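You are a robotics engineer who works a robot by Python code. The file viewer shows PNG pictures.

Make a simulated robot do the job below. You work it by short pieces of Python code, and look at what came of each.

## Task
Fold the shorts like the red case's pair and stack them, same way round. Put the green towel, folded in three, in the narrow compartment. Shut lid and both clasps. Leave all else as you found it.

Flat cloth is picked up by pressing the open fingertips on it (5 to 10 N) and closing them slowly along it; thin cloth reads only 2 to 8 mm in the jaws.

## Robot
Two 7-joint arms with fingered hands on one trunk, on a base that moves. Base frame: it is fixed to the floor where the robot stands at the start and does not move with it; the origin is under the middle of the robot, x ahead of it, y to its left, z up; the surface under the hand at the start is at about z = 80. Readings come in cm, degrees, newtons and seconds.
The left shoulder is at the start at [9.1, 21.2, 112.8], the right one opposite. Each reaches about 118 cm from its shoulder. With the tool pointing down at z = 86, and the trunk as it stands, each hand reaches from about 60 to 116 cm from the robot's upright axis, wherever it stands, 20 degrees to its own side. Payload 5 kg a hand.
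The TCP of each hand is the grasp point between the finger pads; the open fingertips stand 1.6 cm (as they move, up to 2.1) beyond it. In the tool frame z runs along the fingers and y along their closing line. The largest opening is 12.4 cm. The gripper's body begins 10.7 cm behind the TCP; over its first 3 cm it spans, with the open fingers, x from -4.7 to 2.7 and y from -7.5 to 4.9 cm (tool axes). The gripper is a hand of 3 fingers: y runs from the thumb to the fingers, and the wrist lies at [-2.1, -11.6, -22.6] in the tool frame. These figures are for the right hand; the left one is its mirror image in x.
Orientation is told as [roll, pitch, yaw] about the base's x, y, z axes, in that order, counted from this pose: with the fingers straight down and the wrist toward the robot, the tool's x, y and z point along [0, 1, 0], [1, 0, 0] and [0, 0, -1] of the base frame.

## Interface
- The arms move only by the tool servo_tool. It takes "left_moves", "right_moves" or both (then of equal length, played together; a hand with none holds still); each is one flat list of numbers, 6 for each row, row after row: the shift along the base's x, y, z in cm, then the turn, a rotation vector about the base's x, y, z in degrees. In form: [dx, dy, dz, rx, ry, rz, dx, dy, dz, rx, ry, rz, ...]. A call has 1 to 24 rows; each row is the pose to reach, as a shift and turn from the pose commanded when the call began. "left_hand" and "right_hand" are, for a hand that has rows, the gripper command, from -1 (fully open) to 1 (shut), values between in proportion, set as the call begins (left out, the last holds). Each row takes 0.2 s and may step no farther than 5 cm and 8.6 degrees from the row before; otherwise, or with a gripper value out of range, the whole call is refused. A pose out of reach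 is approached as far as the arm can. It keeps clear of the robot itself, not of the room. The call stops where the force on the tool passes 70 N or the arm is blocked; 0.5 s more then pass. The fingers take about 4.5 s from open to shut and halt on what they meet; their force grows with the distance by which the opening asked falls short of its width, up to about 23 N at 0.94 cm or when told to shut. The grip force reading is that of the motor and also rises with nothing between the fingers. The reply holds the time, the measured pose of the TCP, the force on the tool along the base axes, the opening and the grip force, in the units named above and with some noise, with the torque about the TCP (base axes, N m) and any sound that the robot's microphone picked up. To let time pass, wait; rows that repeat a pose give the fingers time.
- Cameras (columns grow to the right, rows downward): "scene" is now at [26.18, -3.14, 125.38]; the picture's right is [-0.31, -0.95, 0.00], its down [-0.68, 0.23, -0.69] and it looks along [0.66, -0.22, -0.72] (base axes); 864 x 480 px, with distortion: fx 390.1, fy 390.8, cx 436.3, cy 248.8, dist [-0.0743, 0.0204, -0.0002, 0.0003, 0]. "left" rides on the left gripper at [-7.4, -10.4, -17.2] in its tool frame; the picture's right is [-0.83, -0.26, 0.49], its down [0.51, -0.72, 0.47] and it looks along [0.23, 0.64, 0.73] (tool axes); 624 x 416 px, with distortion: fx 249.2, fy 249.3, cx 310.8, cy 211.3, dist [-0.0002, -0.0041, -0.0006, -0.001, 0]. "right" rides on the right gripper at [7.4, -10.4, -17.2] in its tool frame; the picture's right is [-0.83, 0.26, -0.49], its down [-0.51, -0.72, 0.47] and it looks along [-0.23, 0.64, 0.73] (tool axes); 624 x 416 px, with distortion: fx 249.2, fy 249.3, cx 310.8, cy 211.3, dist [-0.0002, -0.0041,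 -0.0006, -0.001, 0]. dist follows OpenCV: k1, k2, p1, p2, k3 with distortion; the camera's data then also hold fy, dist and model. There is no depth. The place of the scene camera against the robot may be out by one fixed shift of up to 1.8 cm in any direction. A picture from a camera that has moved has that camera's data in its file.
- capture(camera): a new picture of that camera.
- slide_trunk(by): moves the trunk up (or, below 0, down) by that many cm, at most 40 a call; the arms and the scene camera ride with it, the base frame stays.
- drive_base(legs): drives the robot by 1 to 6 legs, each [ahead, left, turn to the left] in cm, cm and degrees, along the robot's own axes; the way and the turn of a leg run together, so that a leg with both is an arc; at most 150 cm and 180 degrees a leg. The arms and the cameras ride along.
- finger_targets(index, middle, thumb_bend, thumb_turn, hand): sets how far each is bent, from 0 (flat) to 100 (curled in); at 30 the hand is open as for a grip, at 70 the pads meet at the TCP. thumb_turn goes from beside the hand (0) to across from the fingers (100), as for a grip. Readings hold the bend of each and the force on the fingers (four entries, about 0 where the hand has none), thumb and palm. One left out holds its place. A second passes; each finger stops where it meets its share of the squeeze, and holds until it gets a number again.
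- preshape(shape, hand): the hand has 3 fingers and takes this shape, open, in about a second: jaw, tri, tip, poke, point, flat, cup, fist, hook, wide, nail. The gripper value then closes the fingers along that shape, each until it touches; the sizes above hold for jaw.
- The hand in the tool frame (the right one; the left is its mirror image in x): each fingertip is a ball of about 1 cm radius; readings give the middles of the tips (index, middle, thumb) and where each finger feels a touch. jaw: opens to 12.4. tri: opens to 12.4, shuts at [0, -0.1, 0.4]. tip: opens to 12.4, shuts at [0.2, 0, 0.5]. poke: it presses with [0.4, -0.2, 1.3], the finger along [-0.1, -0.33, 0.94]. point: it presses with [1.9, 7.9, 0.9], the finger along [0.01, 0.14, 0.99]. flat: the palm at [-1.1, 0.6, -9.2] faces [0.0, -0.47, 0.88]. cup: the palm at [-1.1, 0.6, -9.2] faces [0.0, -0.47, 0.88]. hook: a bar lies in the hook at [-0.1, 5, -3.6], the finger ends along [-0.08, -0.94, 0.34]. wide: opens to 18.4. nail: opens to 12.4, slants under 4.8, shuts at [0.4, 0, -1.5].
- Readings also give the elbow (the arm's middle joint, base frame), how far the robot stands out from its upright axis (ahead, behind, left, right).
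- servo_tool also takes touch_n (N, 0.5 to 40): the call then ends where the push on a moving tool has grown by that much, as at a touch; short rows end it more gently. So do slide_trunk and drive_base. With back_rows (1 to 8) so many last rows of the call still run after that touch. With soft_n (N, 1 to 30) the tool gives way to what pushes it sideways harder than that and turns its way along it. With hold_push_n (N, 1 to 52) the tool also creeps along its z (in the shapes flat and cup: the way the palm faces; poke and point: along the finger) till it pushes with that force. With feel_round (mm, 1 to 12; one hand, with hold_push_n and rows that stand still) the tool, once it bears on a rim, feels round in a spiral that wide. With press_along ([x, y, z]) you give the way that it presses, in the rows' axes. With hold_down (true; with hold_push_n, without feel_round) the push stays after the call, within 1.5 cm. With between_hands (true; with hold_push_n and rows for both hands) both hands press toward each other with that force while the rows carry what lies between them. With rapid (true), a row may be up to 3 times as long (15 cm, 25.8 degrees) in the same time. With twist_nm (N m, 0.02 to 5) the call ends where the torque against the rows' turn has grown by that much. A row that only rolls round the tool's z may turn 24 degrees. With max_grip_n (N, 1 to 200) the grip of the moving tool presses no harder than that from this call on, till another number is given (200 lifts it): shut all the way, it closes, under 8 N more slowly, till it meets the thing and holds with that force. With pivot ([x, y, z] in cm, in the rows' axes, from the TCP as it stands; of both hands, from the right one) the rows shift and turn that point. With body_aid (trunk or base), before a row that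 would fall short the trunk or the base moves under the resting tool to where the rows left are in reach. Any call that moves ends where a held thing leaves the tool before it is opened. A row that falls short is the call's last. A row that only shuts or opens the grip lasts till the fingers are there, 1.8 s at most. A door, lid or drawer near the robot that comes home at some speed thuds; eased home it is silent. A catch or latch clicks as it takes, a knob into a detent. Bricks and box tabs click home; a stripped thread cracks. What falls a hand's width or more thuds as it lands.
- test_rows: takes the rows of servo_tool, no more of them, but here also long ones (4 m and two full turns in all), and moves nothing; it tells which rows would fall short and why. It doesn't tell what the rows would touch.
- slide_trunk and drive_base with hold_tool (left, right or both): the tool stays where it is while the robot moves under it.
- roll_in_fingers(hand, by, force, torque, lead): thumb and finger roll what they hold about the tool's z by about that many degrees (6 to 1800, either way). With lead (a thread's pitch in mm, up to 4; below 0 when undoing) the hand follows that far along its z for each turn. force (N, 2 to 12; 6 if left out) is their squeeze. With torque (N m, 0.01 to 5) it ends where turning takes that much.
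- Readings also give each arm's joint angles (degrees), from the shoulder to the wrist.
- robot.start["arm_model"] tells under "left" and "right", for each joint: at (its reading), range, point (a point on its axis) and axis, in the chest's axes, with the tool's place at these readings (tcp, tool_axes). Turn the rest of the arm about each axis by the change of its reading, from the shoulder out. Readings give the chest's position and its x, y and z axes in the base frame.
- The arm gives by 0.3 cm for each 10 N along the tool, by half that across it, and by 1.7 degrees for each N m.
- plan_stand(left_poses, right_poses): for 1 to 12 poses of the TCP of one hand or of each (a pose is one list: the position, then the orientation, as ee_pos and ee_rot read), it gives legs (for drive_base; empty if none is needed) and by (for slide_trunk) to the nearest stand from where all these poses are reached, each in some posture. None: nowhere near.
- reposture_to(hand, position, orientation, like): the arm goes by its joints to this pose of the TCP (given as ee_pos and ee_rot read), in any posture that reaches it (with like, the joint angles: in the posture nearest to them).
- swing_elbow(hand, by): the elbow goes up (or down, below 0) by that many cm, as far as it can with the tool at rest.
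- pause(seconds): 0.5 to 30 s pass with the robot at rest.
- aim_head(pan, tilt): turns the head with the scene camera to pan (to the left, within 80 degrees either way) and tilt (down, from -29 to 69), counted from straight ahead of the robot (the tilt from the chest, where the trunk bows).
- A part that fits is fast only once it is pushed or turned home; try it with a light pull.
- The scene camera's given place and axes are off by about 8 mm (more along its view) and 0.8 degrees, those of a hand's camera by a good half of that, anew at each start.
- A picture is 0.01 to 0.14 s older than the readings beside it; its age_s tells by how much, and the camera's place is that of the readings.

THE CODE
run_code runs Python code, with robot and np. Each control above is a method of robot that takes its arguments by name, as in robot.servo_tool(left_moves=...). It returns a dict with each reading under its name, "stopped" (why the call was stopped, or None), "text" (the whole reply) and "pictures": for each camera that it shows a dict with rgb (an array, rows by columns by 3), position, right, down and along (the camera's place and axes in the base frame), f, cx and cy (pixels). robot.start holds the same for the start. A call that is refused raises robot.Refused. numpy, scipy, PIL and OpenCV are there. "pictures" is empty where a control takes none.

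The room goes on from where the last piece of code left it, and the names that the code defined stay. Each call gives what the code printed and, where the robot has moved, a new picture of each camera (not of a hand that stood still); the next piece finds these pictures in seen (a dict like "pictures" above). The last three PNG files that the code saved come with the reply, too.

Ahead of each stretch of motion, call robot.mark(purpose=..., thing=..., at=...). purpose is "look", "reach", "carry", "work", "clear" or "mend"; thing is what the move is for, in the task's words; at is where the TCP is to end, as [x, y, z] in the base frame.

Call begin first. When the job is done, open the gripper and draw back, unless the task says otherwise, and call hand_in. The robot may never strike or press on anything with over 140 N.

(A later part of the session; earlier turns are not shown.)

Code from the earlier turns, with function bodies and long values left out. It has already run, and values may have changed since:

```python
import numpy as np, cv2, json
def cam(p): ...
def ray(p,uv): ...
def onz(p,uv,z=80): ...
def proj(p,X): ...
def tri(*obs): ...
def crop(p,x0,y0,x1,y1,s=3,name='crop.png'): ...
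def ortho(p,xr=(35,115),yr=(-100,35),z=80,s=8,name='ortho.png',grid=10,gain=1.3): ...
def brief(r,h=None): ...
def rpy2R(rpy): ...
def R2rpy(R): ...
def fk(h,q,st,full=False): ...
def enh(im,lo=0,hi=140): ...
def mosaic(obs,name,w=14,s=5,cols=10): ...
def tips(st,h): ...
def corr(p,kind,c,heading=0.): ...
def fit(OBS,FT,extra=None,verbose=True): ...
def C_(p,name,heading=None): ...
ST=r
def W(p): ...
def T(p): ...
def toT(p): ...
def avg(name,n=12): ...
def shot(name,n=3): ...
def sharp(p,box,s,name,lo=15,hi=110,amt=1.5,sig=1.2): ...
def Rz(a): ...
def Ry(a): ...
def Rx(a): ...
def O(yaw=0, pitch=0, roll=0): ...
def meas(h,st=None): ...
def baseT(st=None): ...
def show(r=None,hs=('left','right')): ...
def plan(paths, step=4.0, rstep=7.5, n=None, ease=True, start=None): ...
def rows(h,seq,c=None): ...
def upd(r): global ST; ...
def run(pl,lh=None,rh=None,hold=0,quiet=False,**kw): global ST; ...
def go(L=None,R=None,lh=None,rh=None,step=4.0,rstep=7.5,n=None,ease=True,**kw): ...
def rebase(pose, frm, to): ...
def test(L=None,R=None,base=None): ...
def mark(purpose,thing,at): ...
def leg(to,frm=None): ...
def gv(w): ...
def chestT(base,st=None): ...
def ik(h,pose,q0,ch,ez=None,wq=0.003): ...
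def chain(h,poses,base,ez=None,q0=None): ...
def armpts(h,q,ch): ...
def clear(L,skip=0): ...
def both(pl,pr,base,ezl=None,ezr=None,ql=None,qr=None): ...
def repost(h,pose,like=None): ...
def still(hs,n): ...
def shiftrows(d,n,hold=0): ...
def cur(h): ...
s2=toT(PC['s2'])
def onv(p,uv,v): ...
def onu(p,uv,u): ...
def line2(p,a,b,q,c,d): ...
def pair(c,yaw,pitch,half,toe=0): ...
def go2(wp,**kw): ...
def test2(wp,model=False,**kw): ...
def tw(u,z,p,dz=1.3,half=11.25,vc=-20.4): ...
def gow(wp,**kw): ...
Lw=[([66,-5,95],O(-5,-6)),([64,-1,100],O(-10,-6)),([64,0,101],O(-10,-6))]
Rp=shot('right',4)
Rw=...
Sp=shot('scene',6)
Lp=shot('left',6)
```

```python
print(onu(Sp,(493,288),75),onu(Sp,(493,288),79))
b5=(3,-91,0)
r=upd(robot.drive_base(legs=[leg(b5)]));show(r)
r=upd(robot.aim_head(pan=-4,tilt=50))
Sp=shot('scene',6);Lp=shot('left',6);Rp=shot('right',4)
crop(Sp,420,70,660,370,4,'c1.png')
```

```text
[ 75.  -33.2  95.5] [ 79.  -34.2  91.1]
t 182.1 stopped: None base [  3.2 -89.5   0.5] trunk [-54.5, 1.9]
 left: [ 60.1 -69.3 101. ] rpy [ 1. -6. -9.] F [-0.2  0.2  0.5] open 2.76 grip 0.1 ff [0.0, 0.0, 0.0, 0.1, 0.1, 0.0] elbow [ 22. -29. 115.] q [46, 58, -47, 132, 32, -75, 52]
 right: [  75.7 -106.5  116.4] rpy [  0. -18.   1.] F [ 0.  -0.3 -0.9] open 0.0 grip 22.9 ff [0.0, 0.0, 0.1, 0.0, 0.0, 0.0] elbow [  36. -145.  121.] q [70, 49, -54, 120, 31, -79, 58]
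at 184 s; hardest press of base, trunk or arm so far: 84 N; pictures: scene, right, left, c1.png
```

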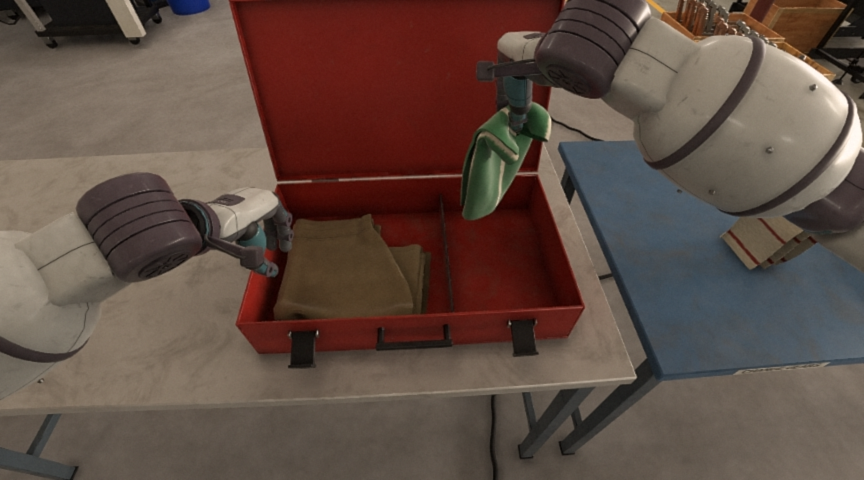

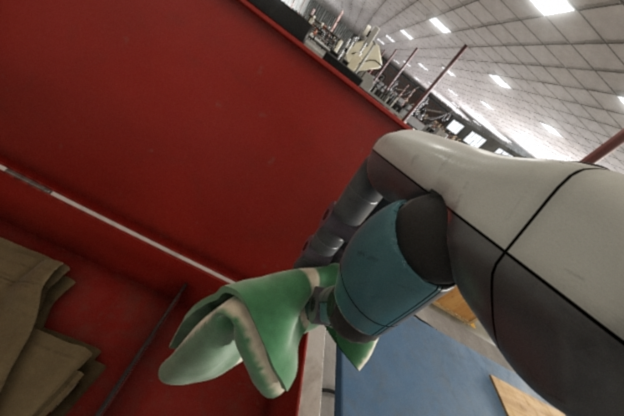

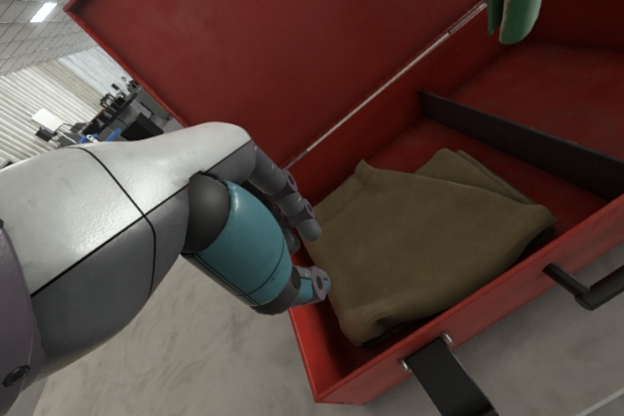

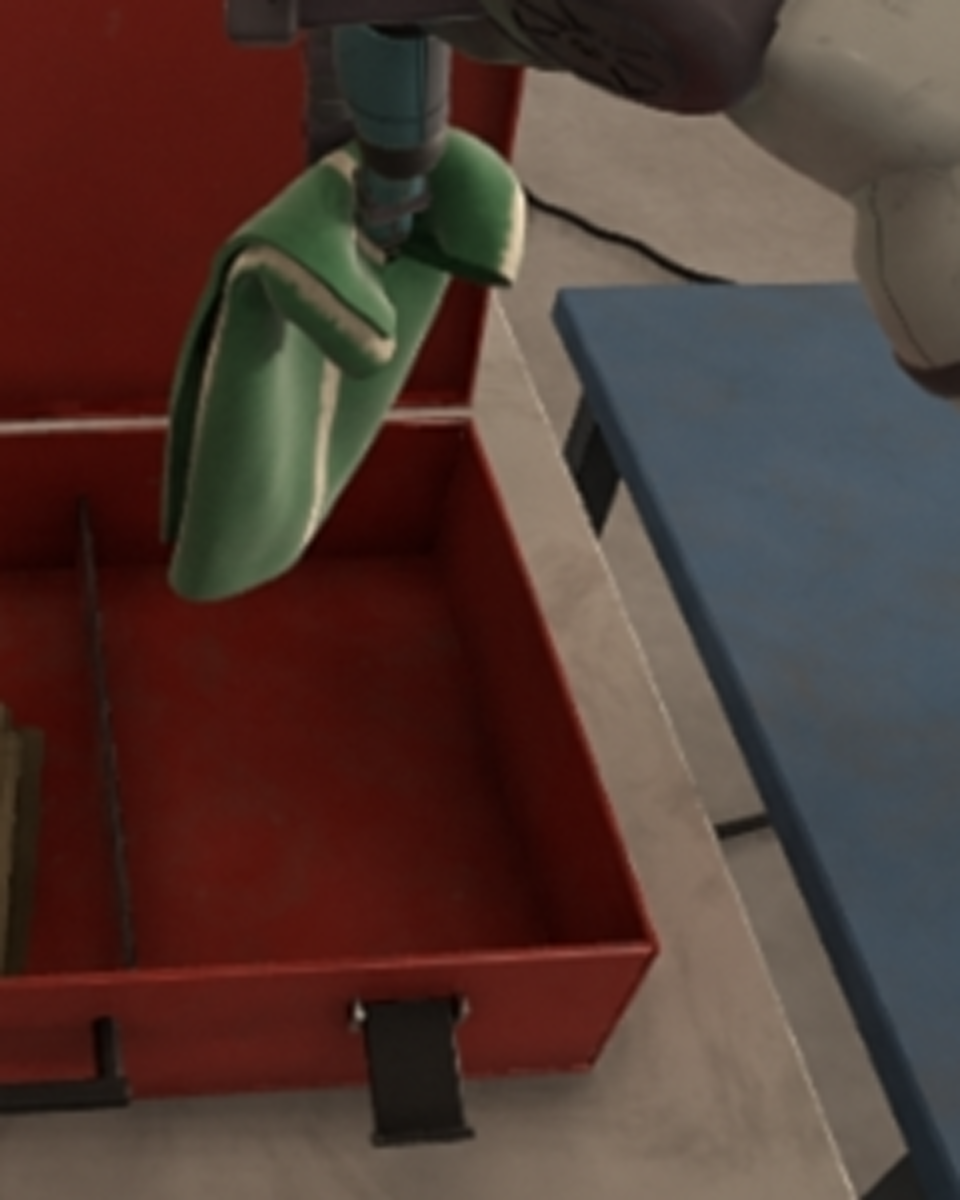

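```python
print('low end',tri((Sp,(468,219)),(Rp,(163,381)),(Lp,(505,42))))
print('flap corner',tri((Sp,(461,206)),(Rp,(170,351)),(Lp,(491,35))))
print('stripe3 low',tri((Sp,(498,203)),(Lp,(531,29))))
print('case',onz(Sp,(236,323),91.4).round(1),onz(Sp,(584,306),91.4).round(1),onz(Sp,(276,185),91.4).round(1),onz(Sp,(537,176),91.4).round(1))
print('divider',tri((Sp,(441,195)),(Lp,(421,92)),(Rp,(184,284))))
crop(Lp,440,0,600,110,6,'c1.png');crop(Rp,130,240,400,416,4,'c2.png')
```

```text
low end (array([  73.19, -101.73,   94.82]), array([0.44, 0.29, 0.69]))
flap corner (array([  75.08, -100.79,   96.24]), array([0.12, 0.1 , 0.07]))
stripe3 low (array([  78.32, -109.35,   91.85]), array([1.15, 1.15]))
case [ 53.9 -60.7  91.4] [  54.  -120.5   91.4] [ 89.  -60.5  91.4] [  89.  -120.2   91.4]
divider (array([ 88.65, -97.81,  86.85]), array([0.18, 0.56, 0.71]))
at 184 s; hardest press of base, trunk or arm so far: 84 N; pictures: c1.png, c2.png
```

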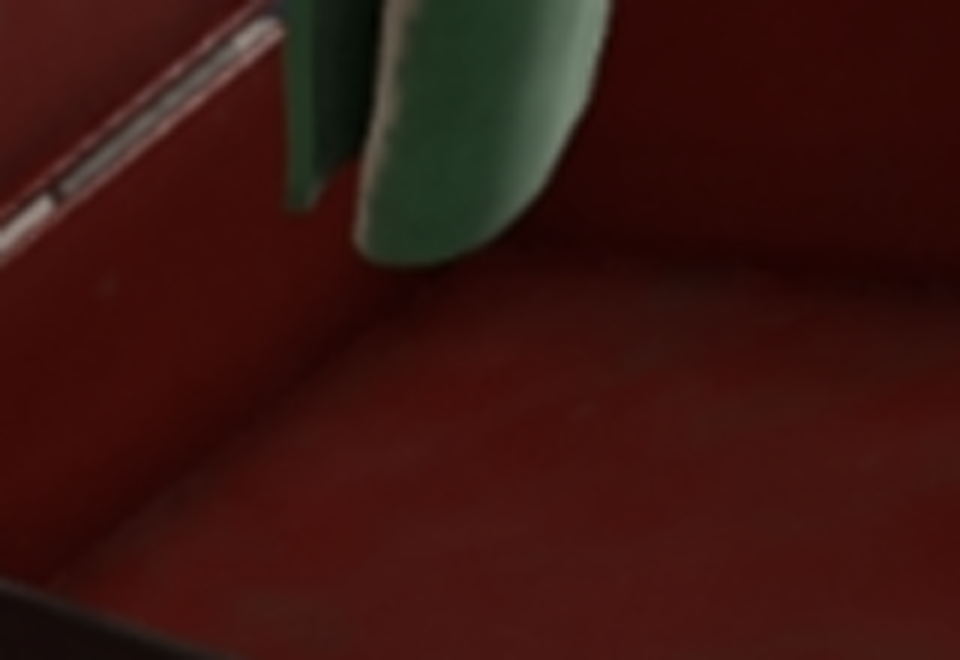

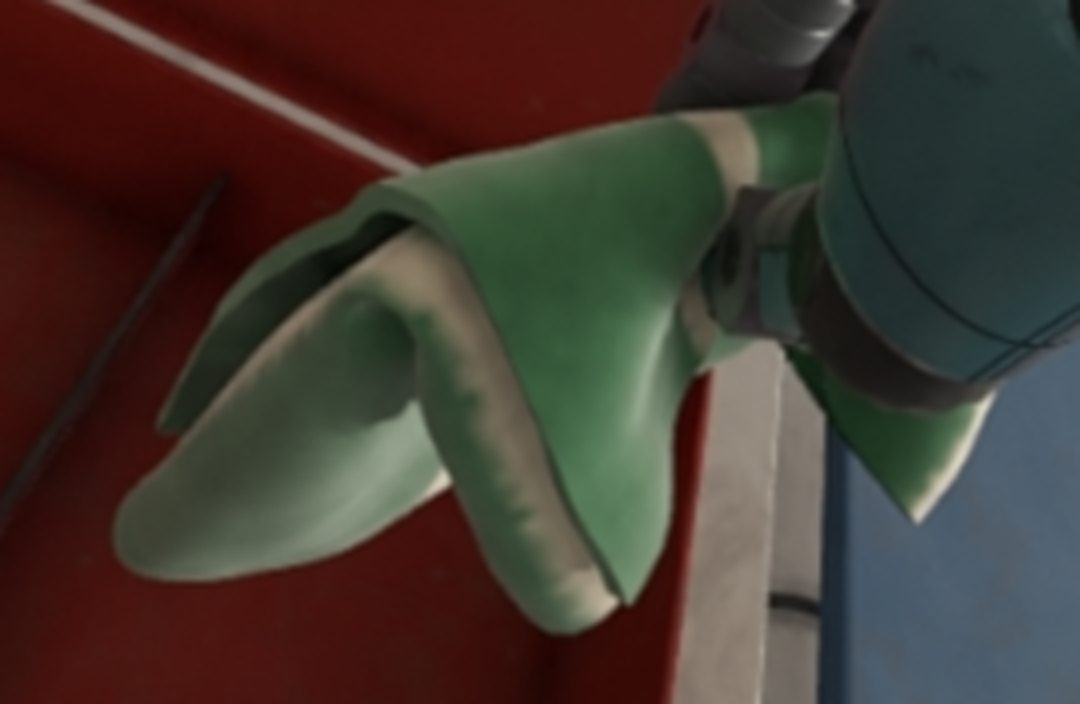

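```python
Rw=[([80.5,-109.3,109],O(14,-20)),([82.8,-109.6,103.2],O(22,-22)),([80,-109.6,100.3],O(20,-22)),([74,-109.5,95],O(10,-18)),([69,-109.3,89.5],O(2,-10))]
test(R=Rw+[([66.3,-109.3,83.5],O(0,0)),([62.3,-109.3,83.2],O(0,0))])
mark('carry','green towel',[66.3,-109.3,83.5])
r=go(R=Rw,step=1.8,rstep=5)
Sp=shot('scene',6);Lp=shot('left',6);Rp=shot('right',4)
crop(Sp,420,150,620,350,5,'c1.png');crop(Lp,400,0,624,200,4,'c2.png')
```

```text
every row is in reach
t 188.4 stopped: None base [  3.2 -89.5   0.5] trunk [-54.5, 1.9]
 right: [  69.  -109.3   89.5] rpy [ -0. -10.   2.] F [ 0.2 -0.3 -0.7] open 0.0 grip 22.8 ff [0.0, 0.0, 0.0, 0.1, 0.0, 0.0] elbow [  26. -146.  111.] q [47, 52, -58, 116, 16, -65, 62]
at 188 s; hardest press of base, trunk or arm so far: 84 N; pictures: scene, right, c1.png, c2.png
```

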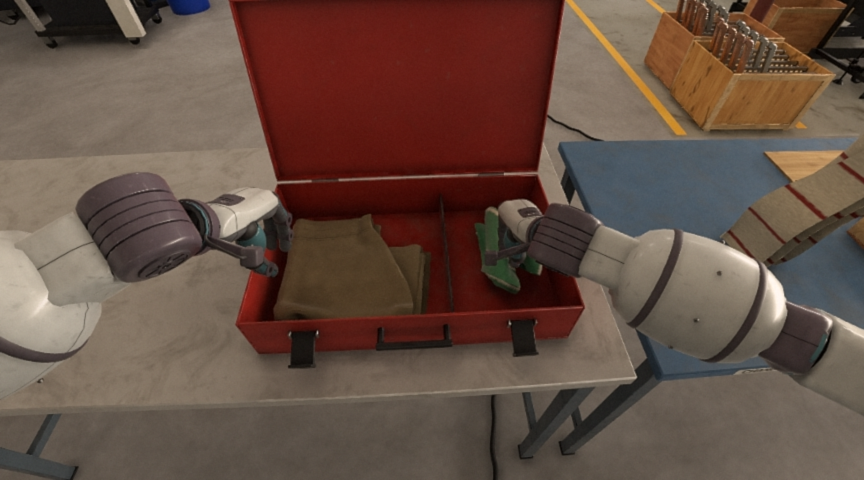

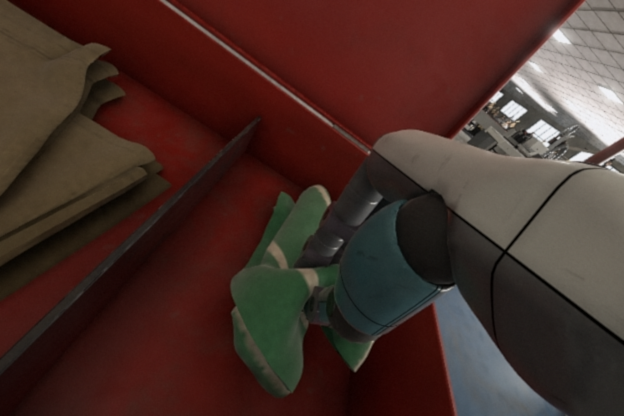

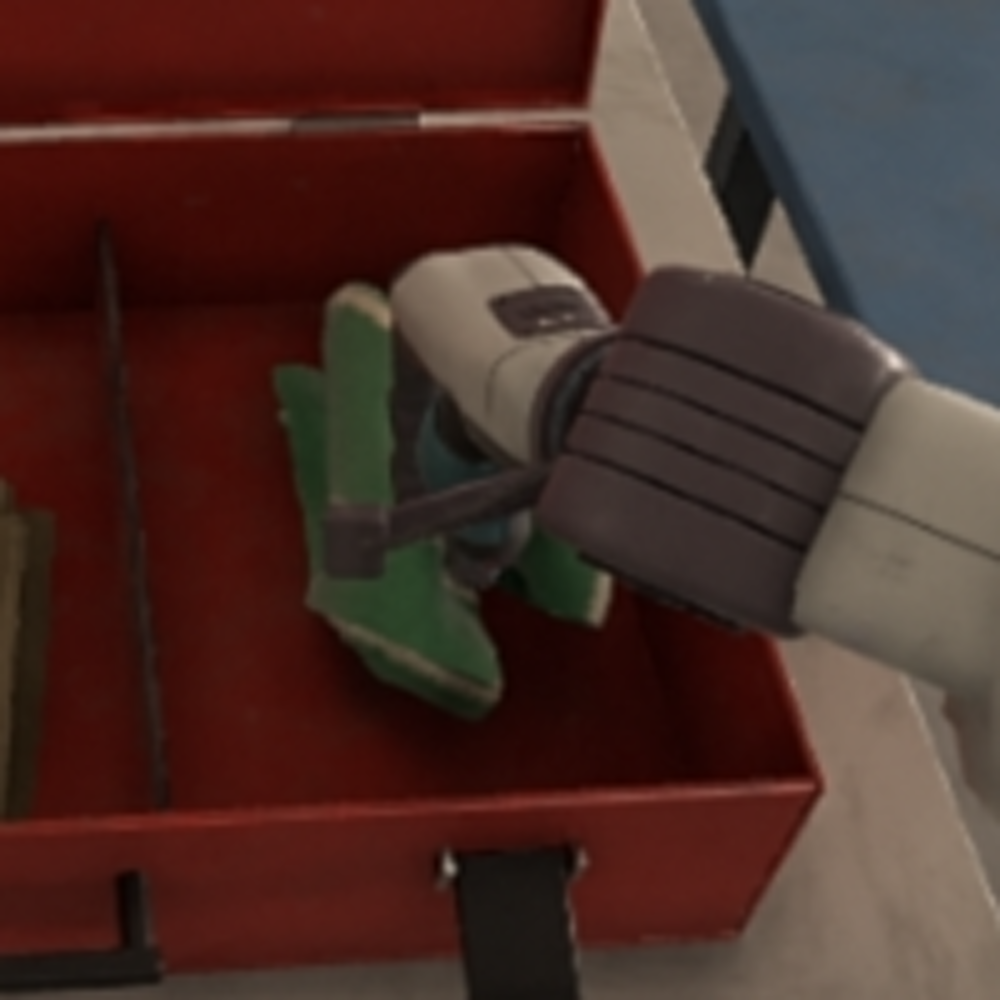

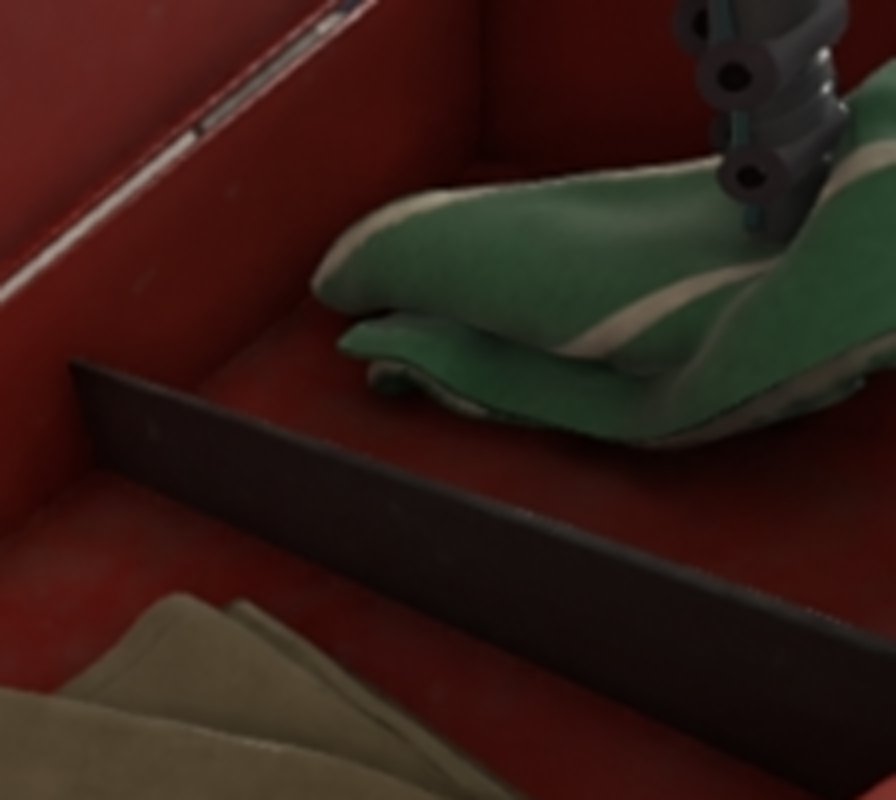

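```python
r=go(R=[([67,-108,86.8],O(-4,-6,16)),([66,-108.8,84.6],O(-2,-2,8)),([66,-109,83.7],O(0,-1,0))],step=1.2,rstep=5)
Sp=shot('scene',6);Lp=shot('left',6);Rp=shot('right',4)
crop(Sp,420,150,620,350,5,'c1.png');crop(Lp,400,0,624,200,4,'c2.png')
```

```text
t 190.6 stopped: None base [  3.2 -89.5   0.5] trunk [-54.5, 1.9]
 right: [  65.9 -108.9   83.9] rpy [ 0. -1. -0.] F [-0.3  0.4  6.2] open 0.0 grip 22.7 ff [0.0, 0.0, 0.0, 0.0, 0.0, 0.1] elbow [  26. -145.  110.] q [46, 50, -60, 113, 21, -67, 62]
at 191 s; hardest press of base, trunk or arm so far: 84 N; pictures: scene, right, c1.png, c2.png
```

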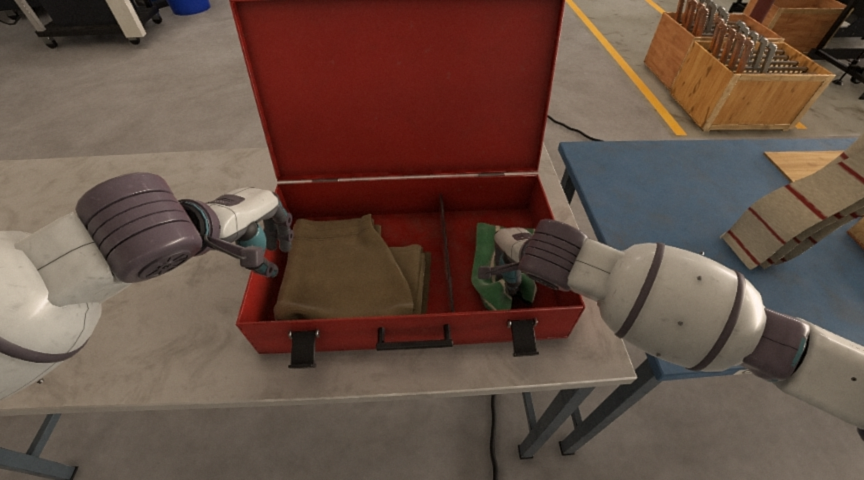

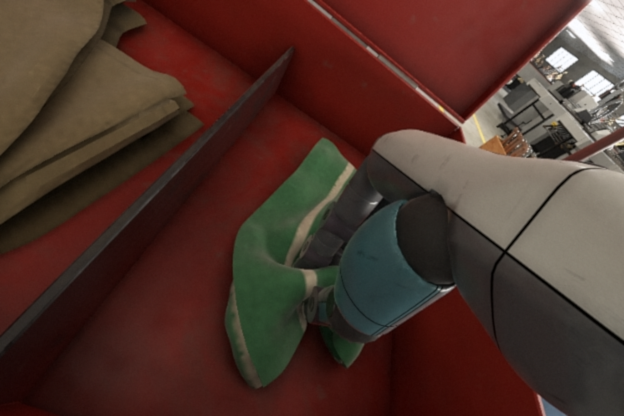

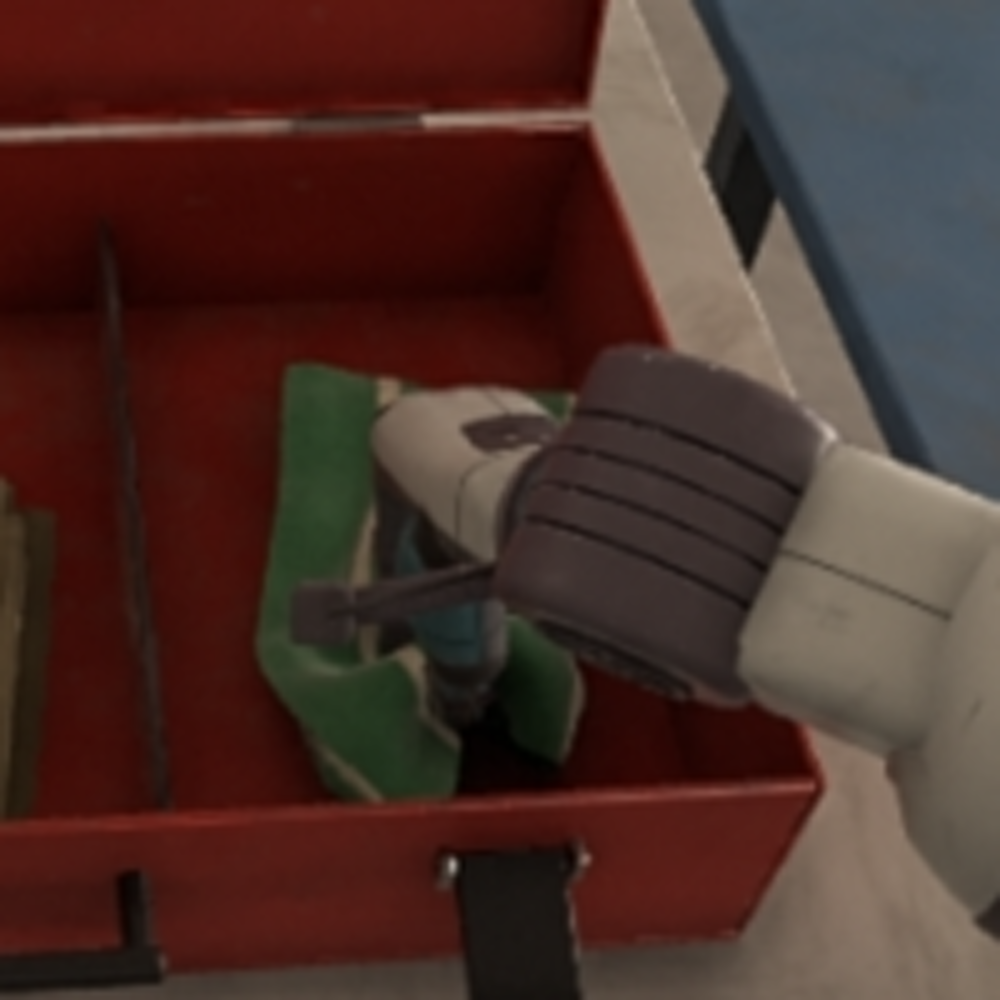

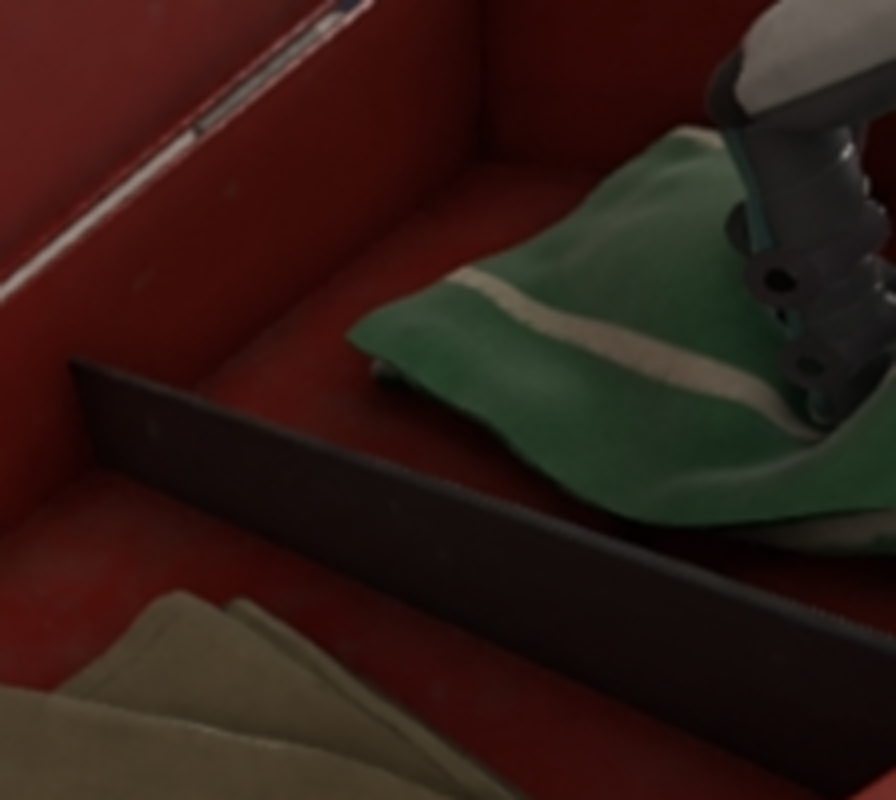

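```python
mark('clear','green towel',[64,-109,98])
r=run(shiftrows({'right':(-1.3,0,0)},13,2),rh=gv(8),hold_push_n=3)
r=go(R=[([64.6,-109,88],O(0,-1)),([64,-111,99],O(0,-6))],step=3)
Sp=shot('scene',6);Lp=shot('left',6);Rp=shot('right',6)
crop(Lp,400,0,624,200,4,'c2.png');ortho(Rp,xr=(50,95),yr=(-125,-90),z=81.5,s=20,name='o2.png',grid=5,gain=1.6)
```

```text
t 194.1 stopped: None base [  3.2 -89.5   0.5] trunk [-54.5, 1.9]
 right: [  64.7 -109.1   83.4] rpy [ 0. -1. -0.] F [ 3.3 -0.7  2.4] open 5.89 grip 0.6 ff [0.0, 0.0, 0.0, 0.1, 0.0, 0.0] elbow [  25. -146.  110.] q [45, 51, -60, 114, 19, -67, 63]
t 195.9 stopped: None base [  3.2 -89.5   0.5] trunk [-54.5, 1.9]
 right: [  64. -111.   99.] rpy [-0. -6.  0.] F [ 0.3 -0.4 -0.5] open 7.58 grip 0.0 ff [0.1, 0.0, 0.1, 0.0, 0.0, 0.0] elbow [  25. -150.  116.] q [51, 58, -54, 127, 28, -76, 62]
at 196 s; hardest press of base, trunk or arm so far: 84 N; pictures: scene, right, c2.png, o2.png
```

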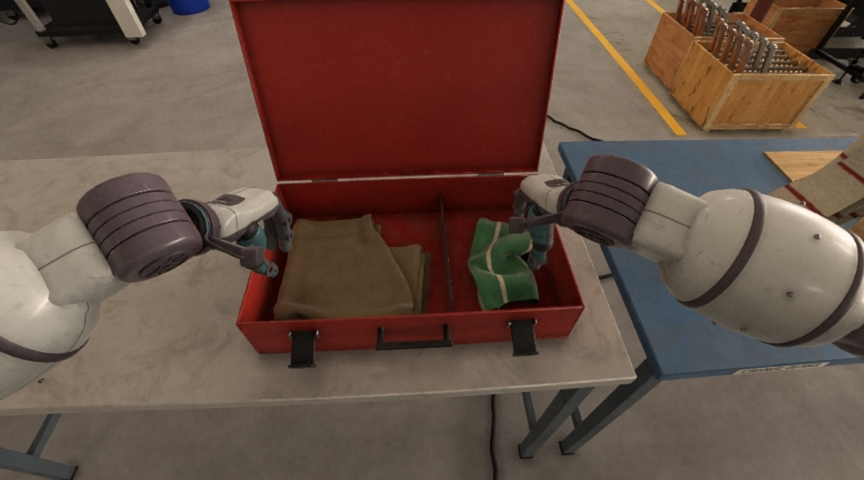

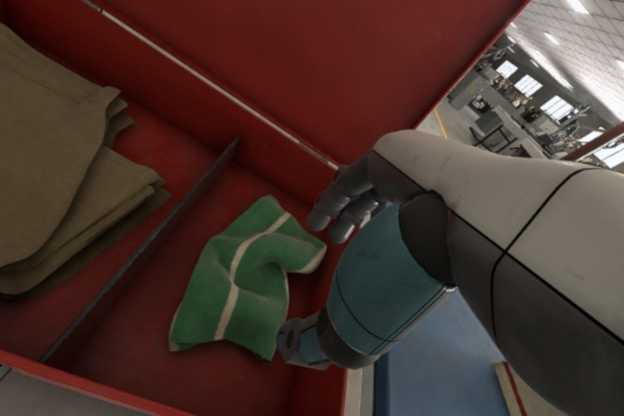

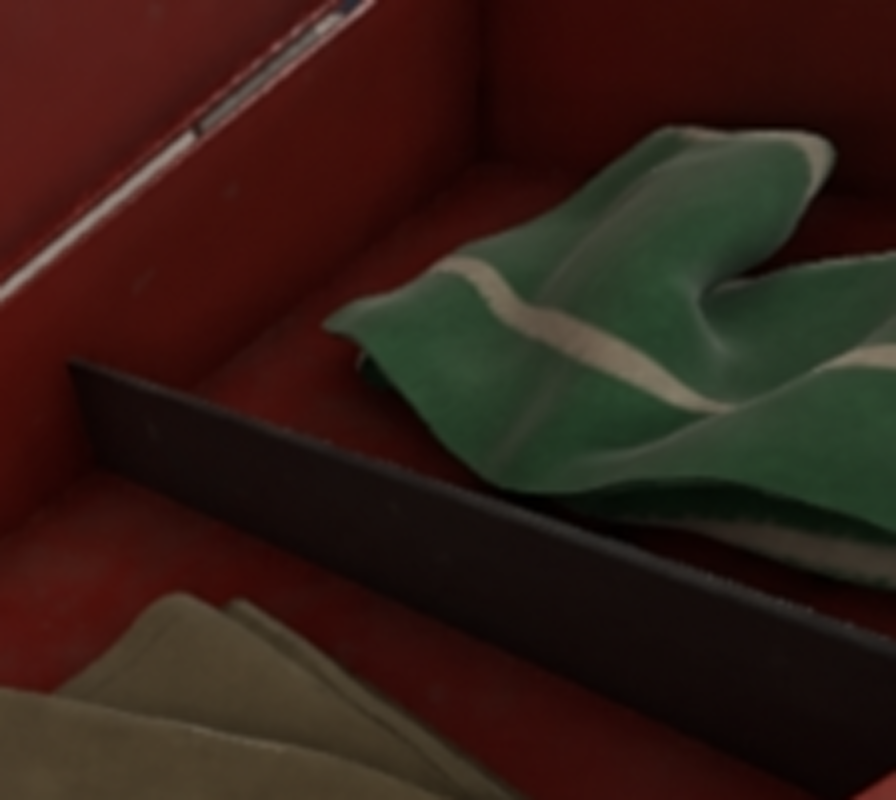

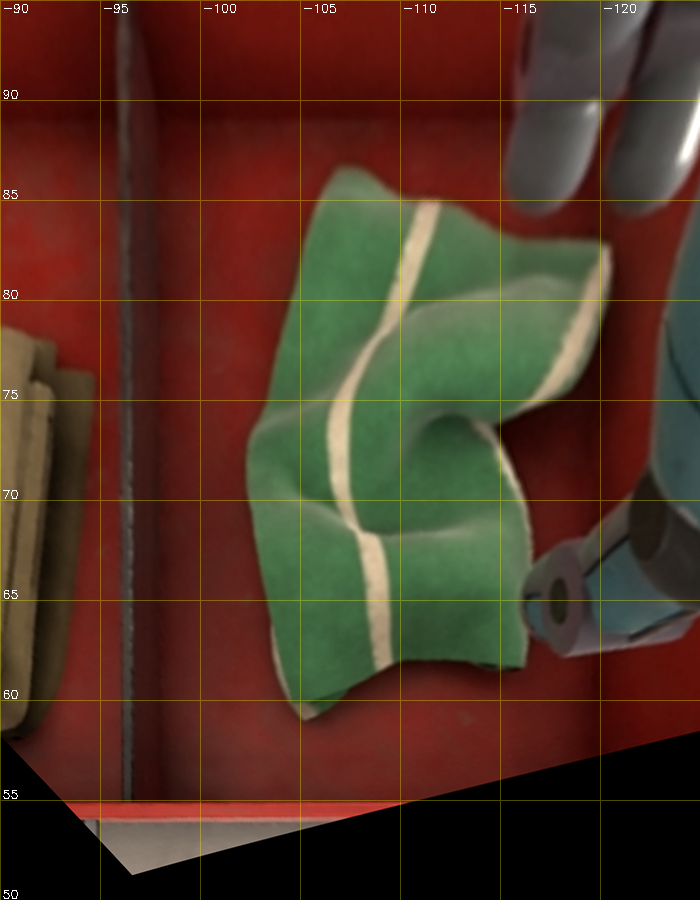

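```python
print('hump',tri((Rp,(326,247)),(Lp,(570,32))),tri((Rp,(269,196)),(Lp,(481,81)),(Sp,(480,217))))
mark('mend','green towel, hump',[73.5,-113.5,82])
r=upd(robot.preshape(shape='wide',hand='right'))
print(ST['right_fingertips'],ST['right_opening'])
r=go(R=[([71,-113,94],O(6,-2)),([73.3,-113.5,88],O(8,-1))],rh=1-13.0/9.2,n=9)
print(ST['right_fingertips'],T(tips(ST,'right')).round(1).tolist())
```

```text
hump (array([  79.55, -119.09,   84.14]), array([0.24, 0.24])) (array([  84.17, -106.91,   83.33]), array([0.13, 0.17, 0.14]))
[[0.82, 9.98, -1.88], [-1.67, 9.84, -1.46], [-0.07, -10.26, -1.85]] 18.24
t 199.1 stopped: None base [  3.2 -89.5   0.5] trunk [-54.5, 1.9]
 right: [  73.3 -113.6   88. ] rpy [-0. -1.  8.] F [ 0.4 -0.5 -0.2] open 13.09 grip 0.1 ff [0.2, 0.0, 0.0, 0.1, 0.0, 0.0] elbow [  28. -146.  113.] q [52, 51, -57, 104, 35, -60, 44]
[[0.92, 7.38, 0.23], [-1.63, 7.53, 0.3], [0.02, -7.43, 0.08]] [[80.5, -111.6, 87.9], [81.0, -114.1, 87.8], [65.9, -114.6, 87.8]]
at 199 s; hardest press of base, trunk or arm so far: 84 N; pictures: scene, right
```

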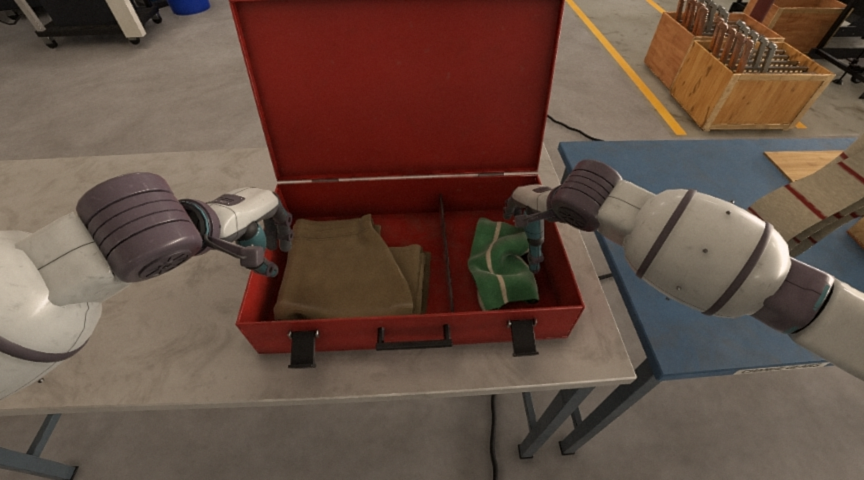

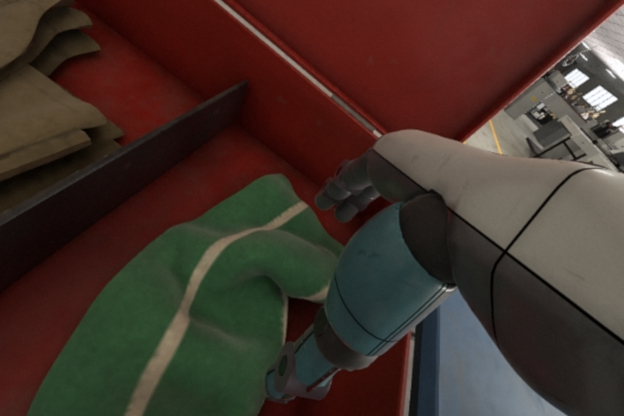

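```python
r=go(R=[([72.4,-113.1,84.8],O(8,-1))],n=3,quiet=True)
r=run(still(['right'],8),hold_push_n=5)
Lp=shot('left',4);crop(Lp,400,0,624,200,4,'c1.png')
r=run(shiftrows({'right':(0.5,0.5,0)},8,3),rh=-1,hold_push_n=5)
Lp=shot('left',4);crop(Lp,400,0,624,200,4,'c2.png')
print(T(tips(ST,'right')).round(1).tolist())
```

```text
t 202.3 stopped: None base [  3.2 -89.5   0.5] trunk [-54.5, 1.9]
 right: [  72.4 -113.    83.5] rpy [-0. -1.  8.] F [-0.2 -0.9  2.2] open 13.01 grip 0.1 ff [0.0, 0.0, 0.1, 0.0, 0.0, 0.0] elbow [  28. -146.  112.] q [50, 50, -59, 102, 31, -56, 46]
t 205.4 stopped: None base [  3.2 -89.5   0.5] trunk [-54.5, 1.9]
 right: [  73.  -112.5   80.9] rpy [-0. -1.  8.] F [-0.1 -1.2  2.7] open 18.4 grip 0.1 ff [0.1, 0.0, 0.0, 0.0, 0.0, 0.0] elbow [  28. -145.  110.] q [49, 48, -59, 99, 30, -54, 46]
[[82.8, -110.4, 83.0], [83.3, -112.7, 82.9], [62.8, -114.0, 82.7]]
at 206 s; hardest press of base, trunk or arm so far: 84 N; pictures: scene, right, c1.png, c2.png
```

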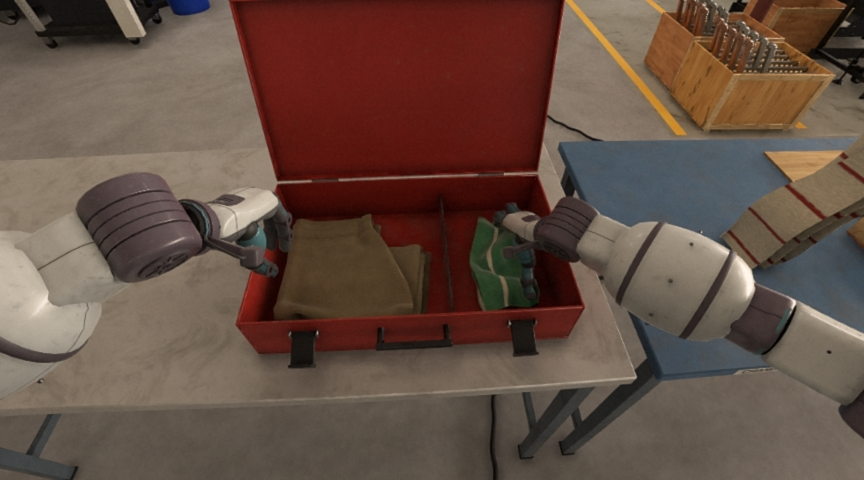

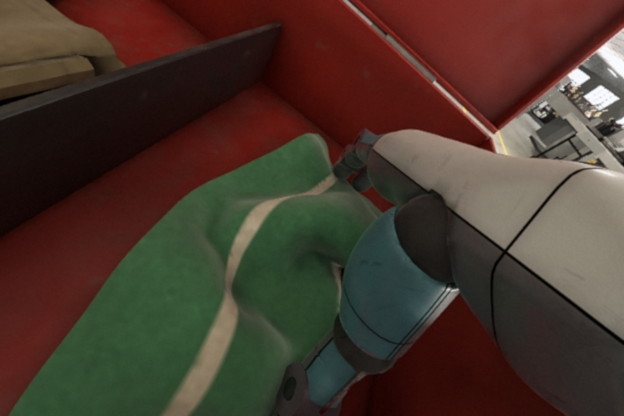

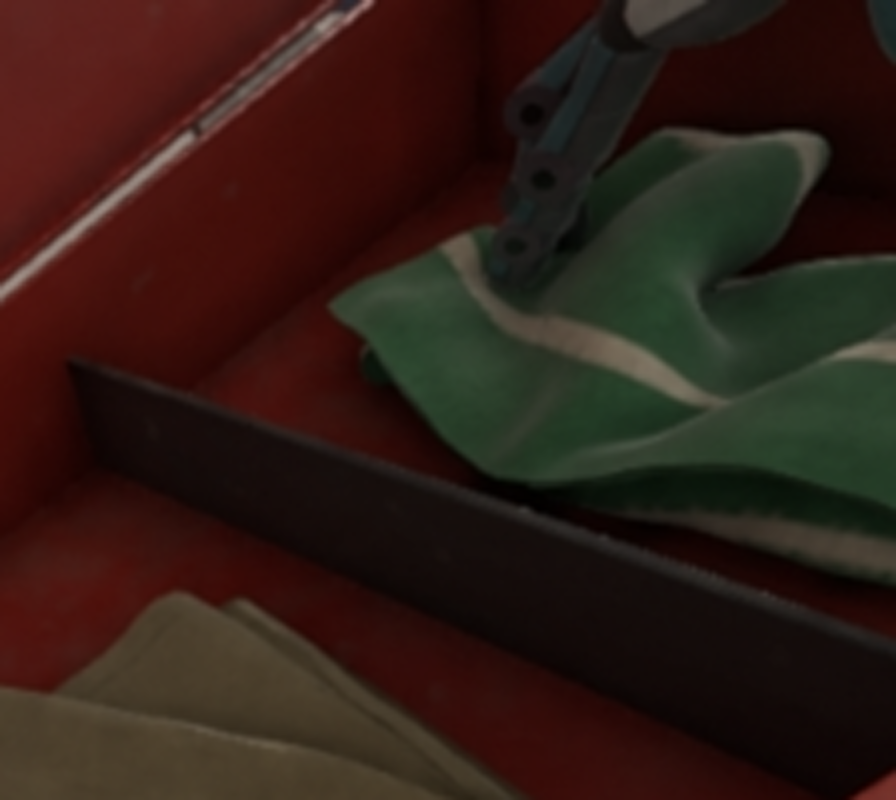

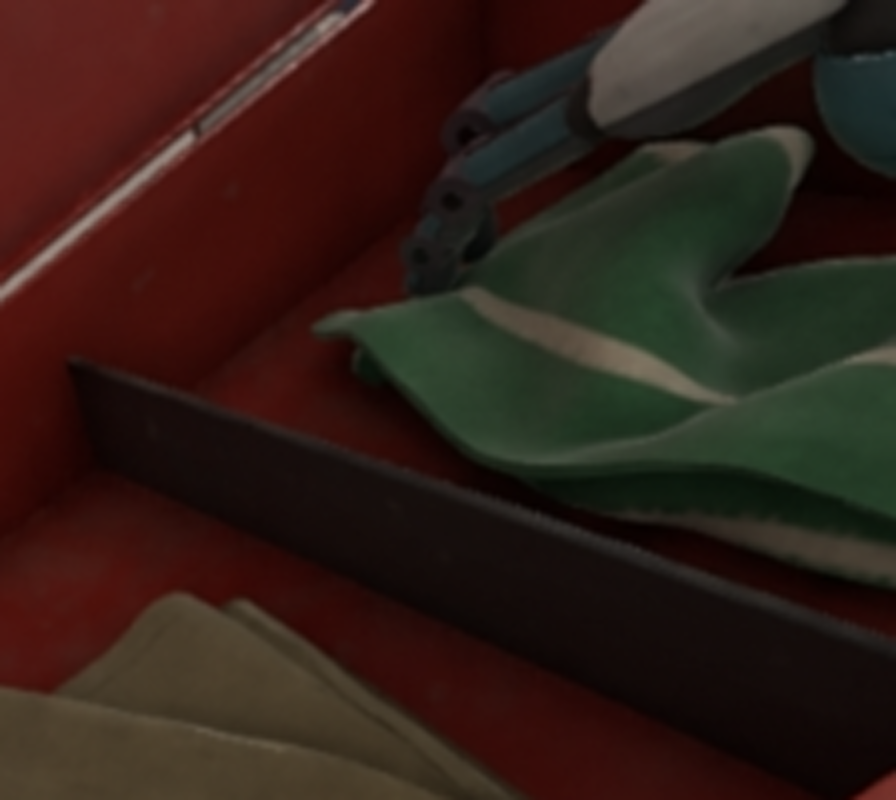

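```python
def pose_at(pt,tool_pt,R): return (np.array(pt,float)-R@np.array(tool_pt,float),R)
th=ST['right_fingertips'][2];tp=T(tips(ST,'right'))[2]
mark('mend','green towel, hump',[68,-112.5,83])
r=go(R=[pose_at(tp+[0,0,-0.1],th,O(8,-13))],rstep=4)
r=run(still(['right'],5),hold_push_n=7,press_along=[0,0,-1])
r=run(shiftrows({'right':(-4.4,0.3,0)},9,0),hold_push_n=7,press_along=[0,0,-1])
Lp=shot('left',4);crop(Lp,400,0,624,200,4,'c2.png');Sp=shot('scene',6);crop(Sp,420,150,620,350,5,'c1.png')
print(T(tips(ST,'right')).round(1).tolist())
```

```text
t 206.9 stopped: None base [  3.2 -89.5   0.5] trunk [-54.5, 1.9]
 right: [  73.1 -112.5   83. ] rpy [ -2. -12.   8.] F [-1.1 -1.1  2.3] open 18.4 grip 0.0 ff [0.0, 0.1, 0.1, 0.0, 0.0, 0.1] elbow [  25. -146.  109.] q [43, 50, -56, 104, 14, -50, 54]
t 208.2 stopped: None base [  3.2 -89.5   0.5] trunk [-54.5, 1.9]
 right: [  73.  -112.4   82.7] rpy [ -2. -12.   8.] F [-0.8 -0.4  6.4] open 18.38 grip 0.2 ff [0.1, 0.0, 0.0, 0.0, 0.0, 0.1] elbow [  25. -145.  109.] q [43, 50, -56, 104, 15, -50, 54]
t 210.5 stopped: None base [  3.2 -89.5   0.5] trunk [-54.5, 1.9]
 right: [  68.7 -112.2   82.2] rpy [ -2. -13.   8.] F [ 2.3 -0.   2.8] open 18.38 grip 0.1 ff [0.0, 0.0, 0.0, 0.1, 3.1, 0.1] elbow [  22. -147.  109.] q [38, 52, -55, 110, 10, -51, 57]
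[[78.1, -109.9, 86.3], [78.4, -112.4, 86.2], [58.4, -113.6, 81.9]]
at 211 s; hardest press of base, trunk or arm so far: 84 N; pictures: scene, right, c2.png, c1.png
```

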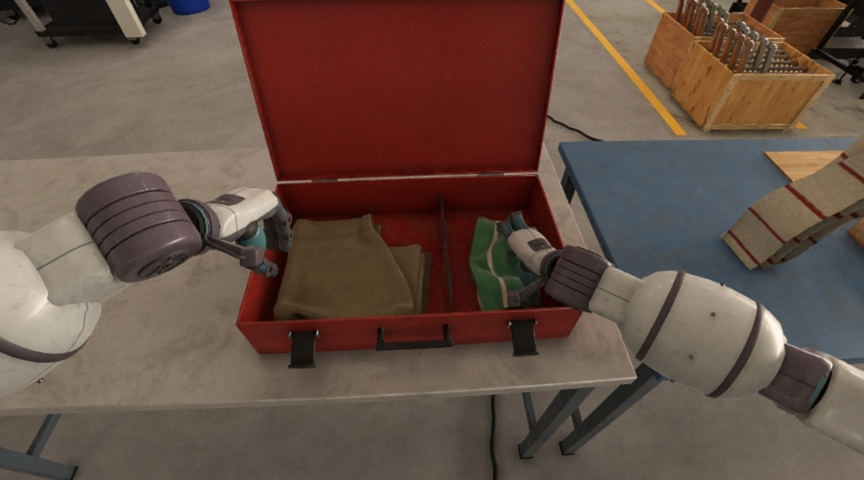

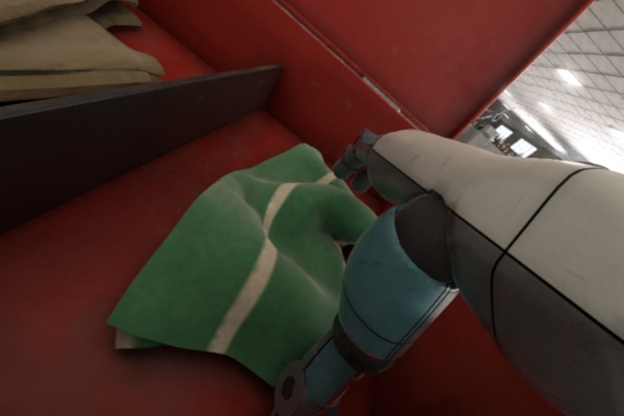

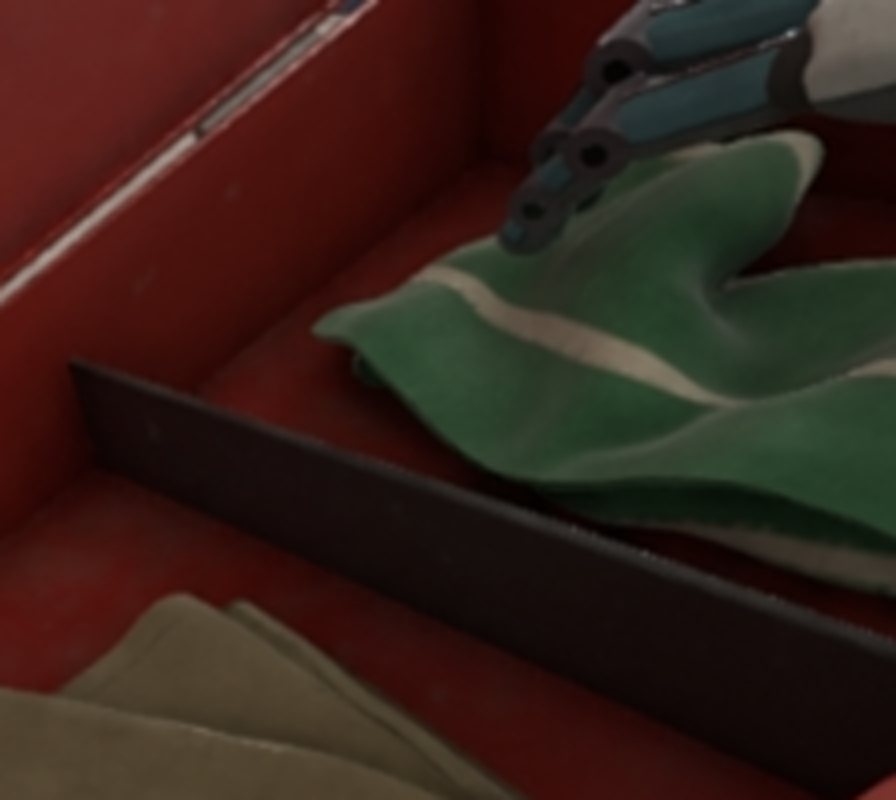

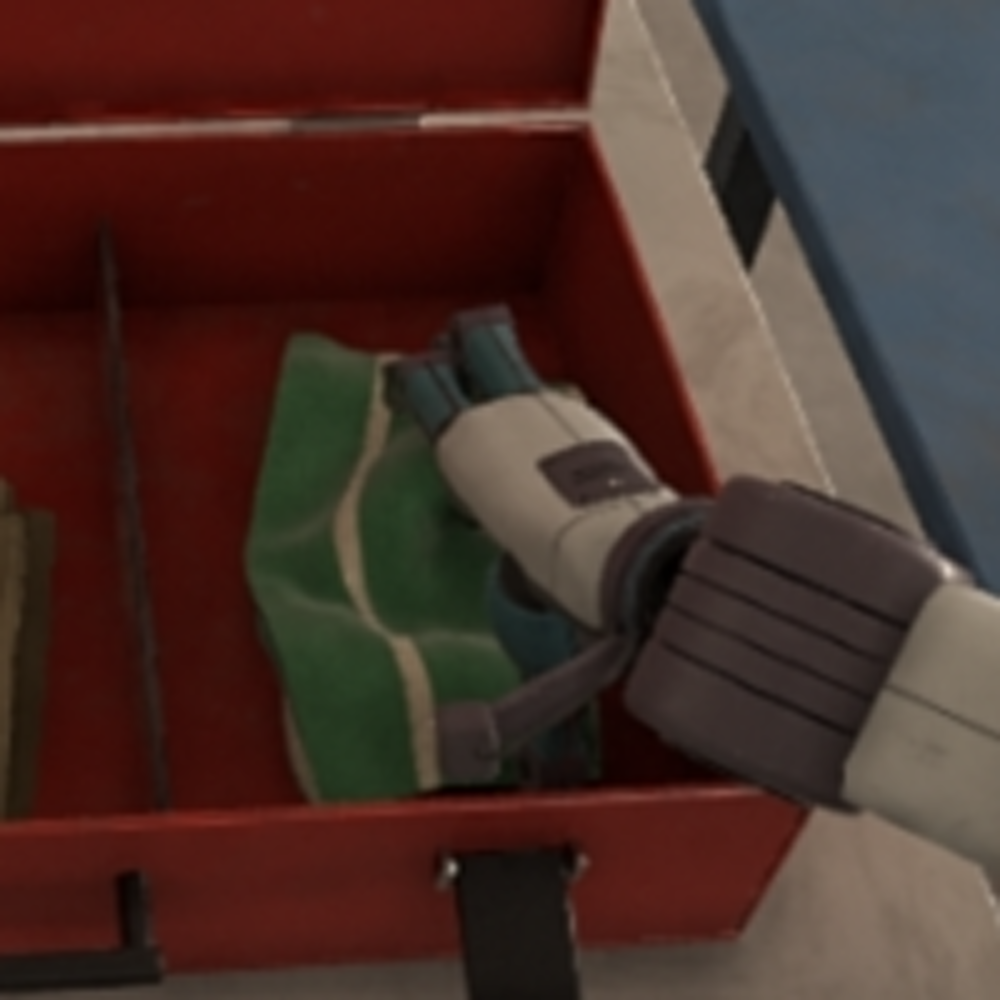

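```python
mark('mend','green towel, far right corner',[79,-115,83])
r=go(R=[([69.5,-112.3,87],O(5,-10)),([72,-113,93],O(-4,-6))],step=2.5,quiet=True)
r=upd(robot.preshape(shape='jaw',hand='right'));show(r,('right',))
Sp=shot('scene',6);Lp=shot('left',8);Rp=shot('right',8)
crop(Lp,400,0,624,200,5,'c2.png');ortho(Rp,xr=(50,95),yr=(-125,-90),z=82,s=20,name='o2.png',grid=5,gain=1.6);crop(Sp,420,150,620,350,5,'c1.png')
```

```text
t 213.0 stopped: None base [  3.2 -89.5   0.5] trunk [-54.5, 1.9]
 right: [  72.  -113.    92.9] rpy [ 1. -6. -4.] F [ 0.  -0.1 -0.2] open 11.89 grip 0.0 ff [0.0, 0.0, 0.0, 0.0, 0.1, 0.1] elbow [  27. -146.  111.] q [48, 51, -51, 113, 23, -70, 58]
at 213 s; hardest press of base, trunk or arm so far: 84 N; pictures: scene, right, c2.png, o2.png, c1.png
```

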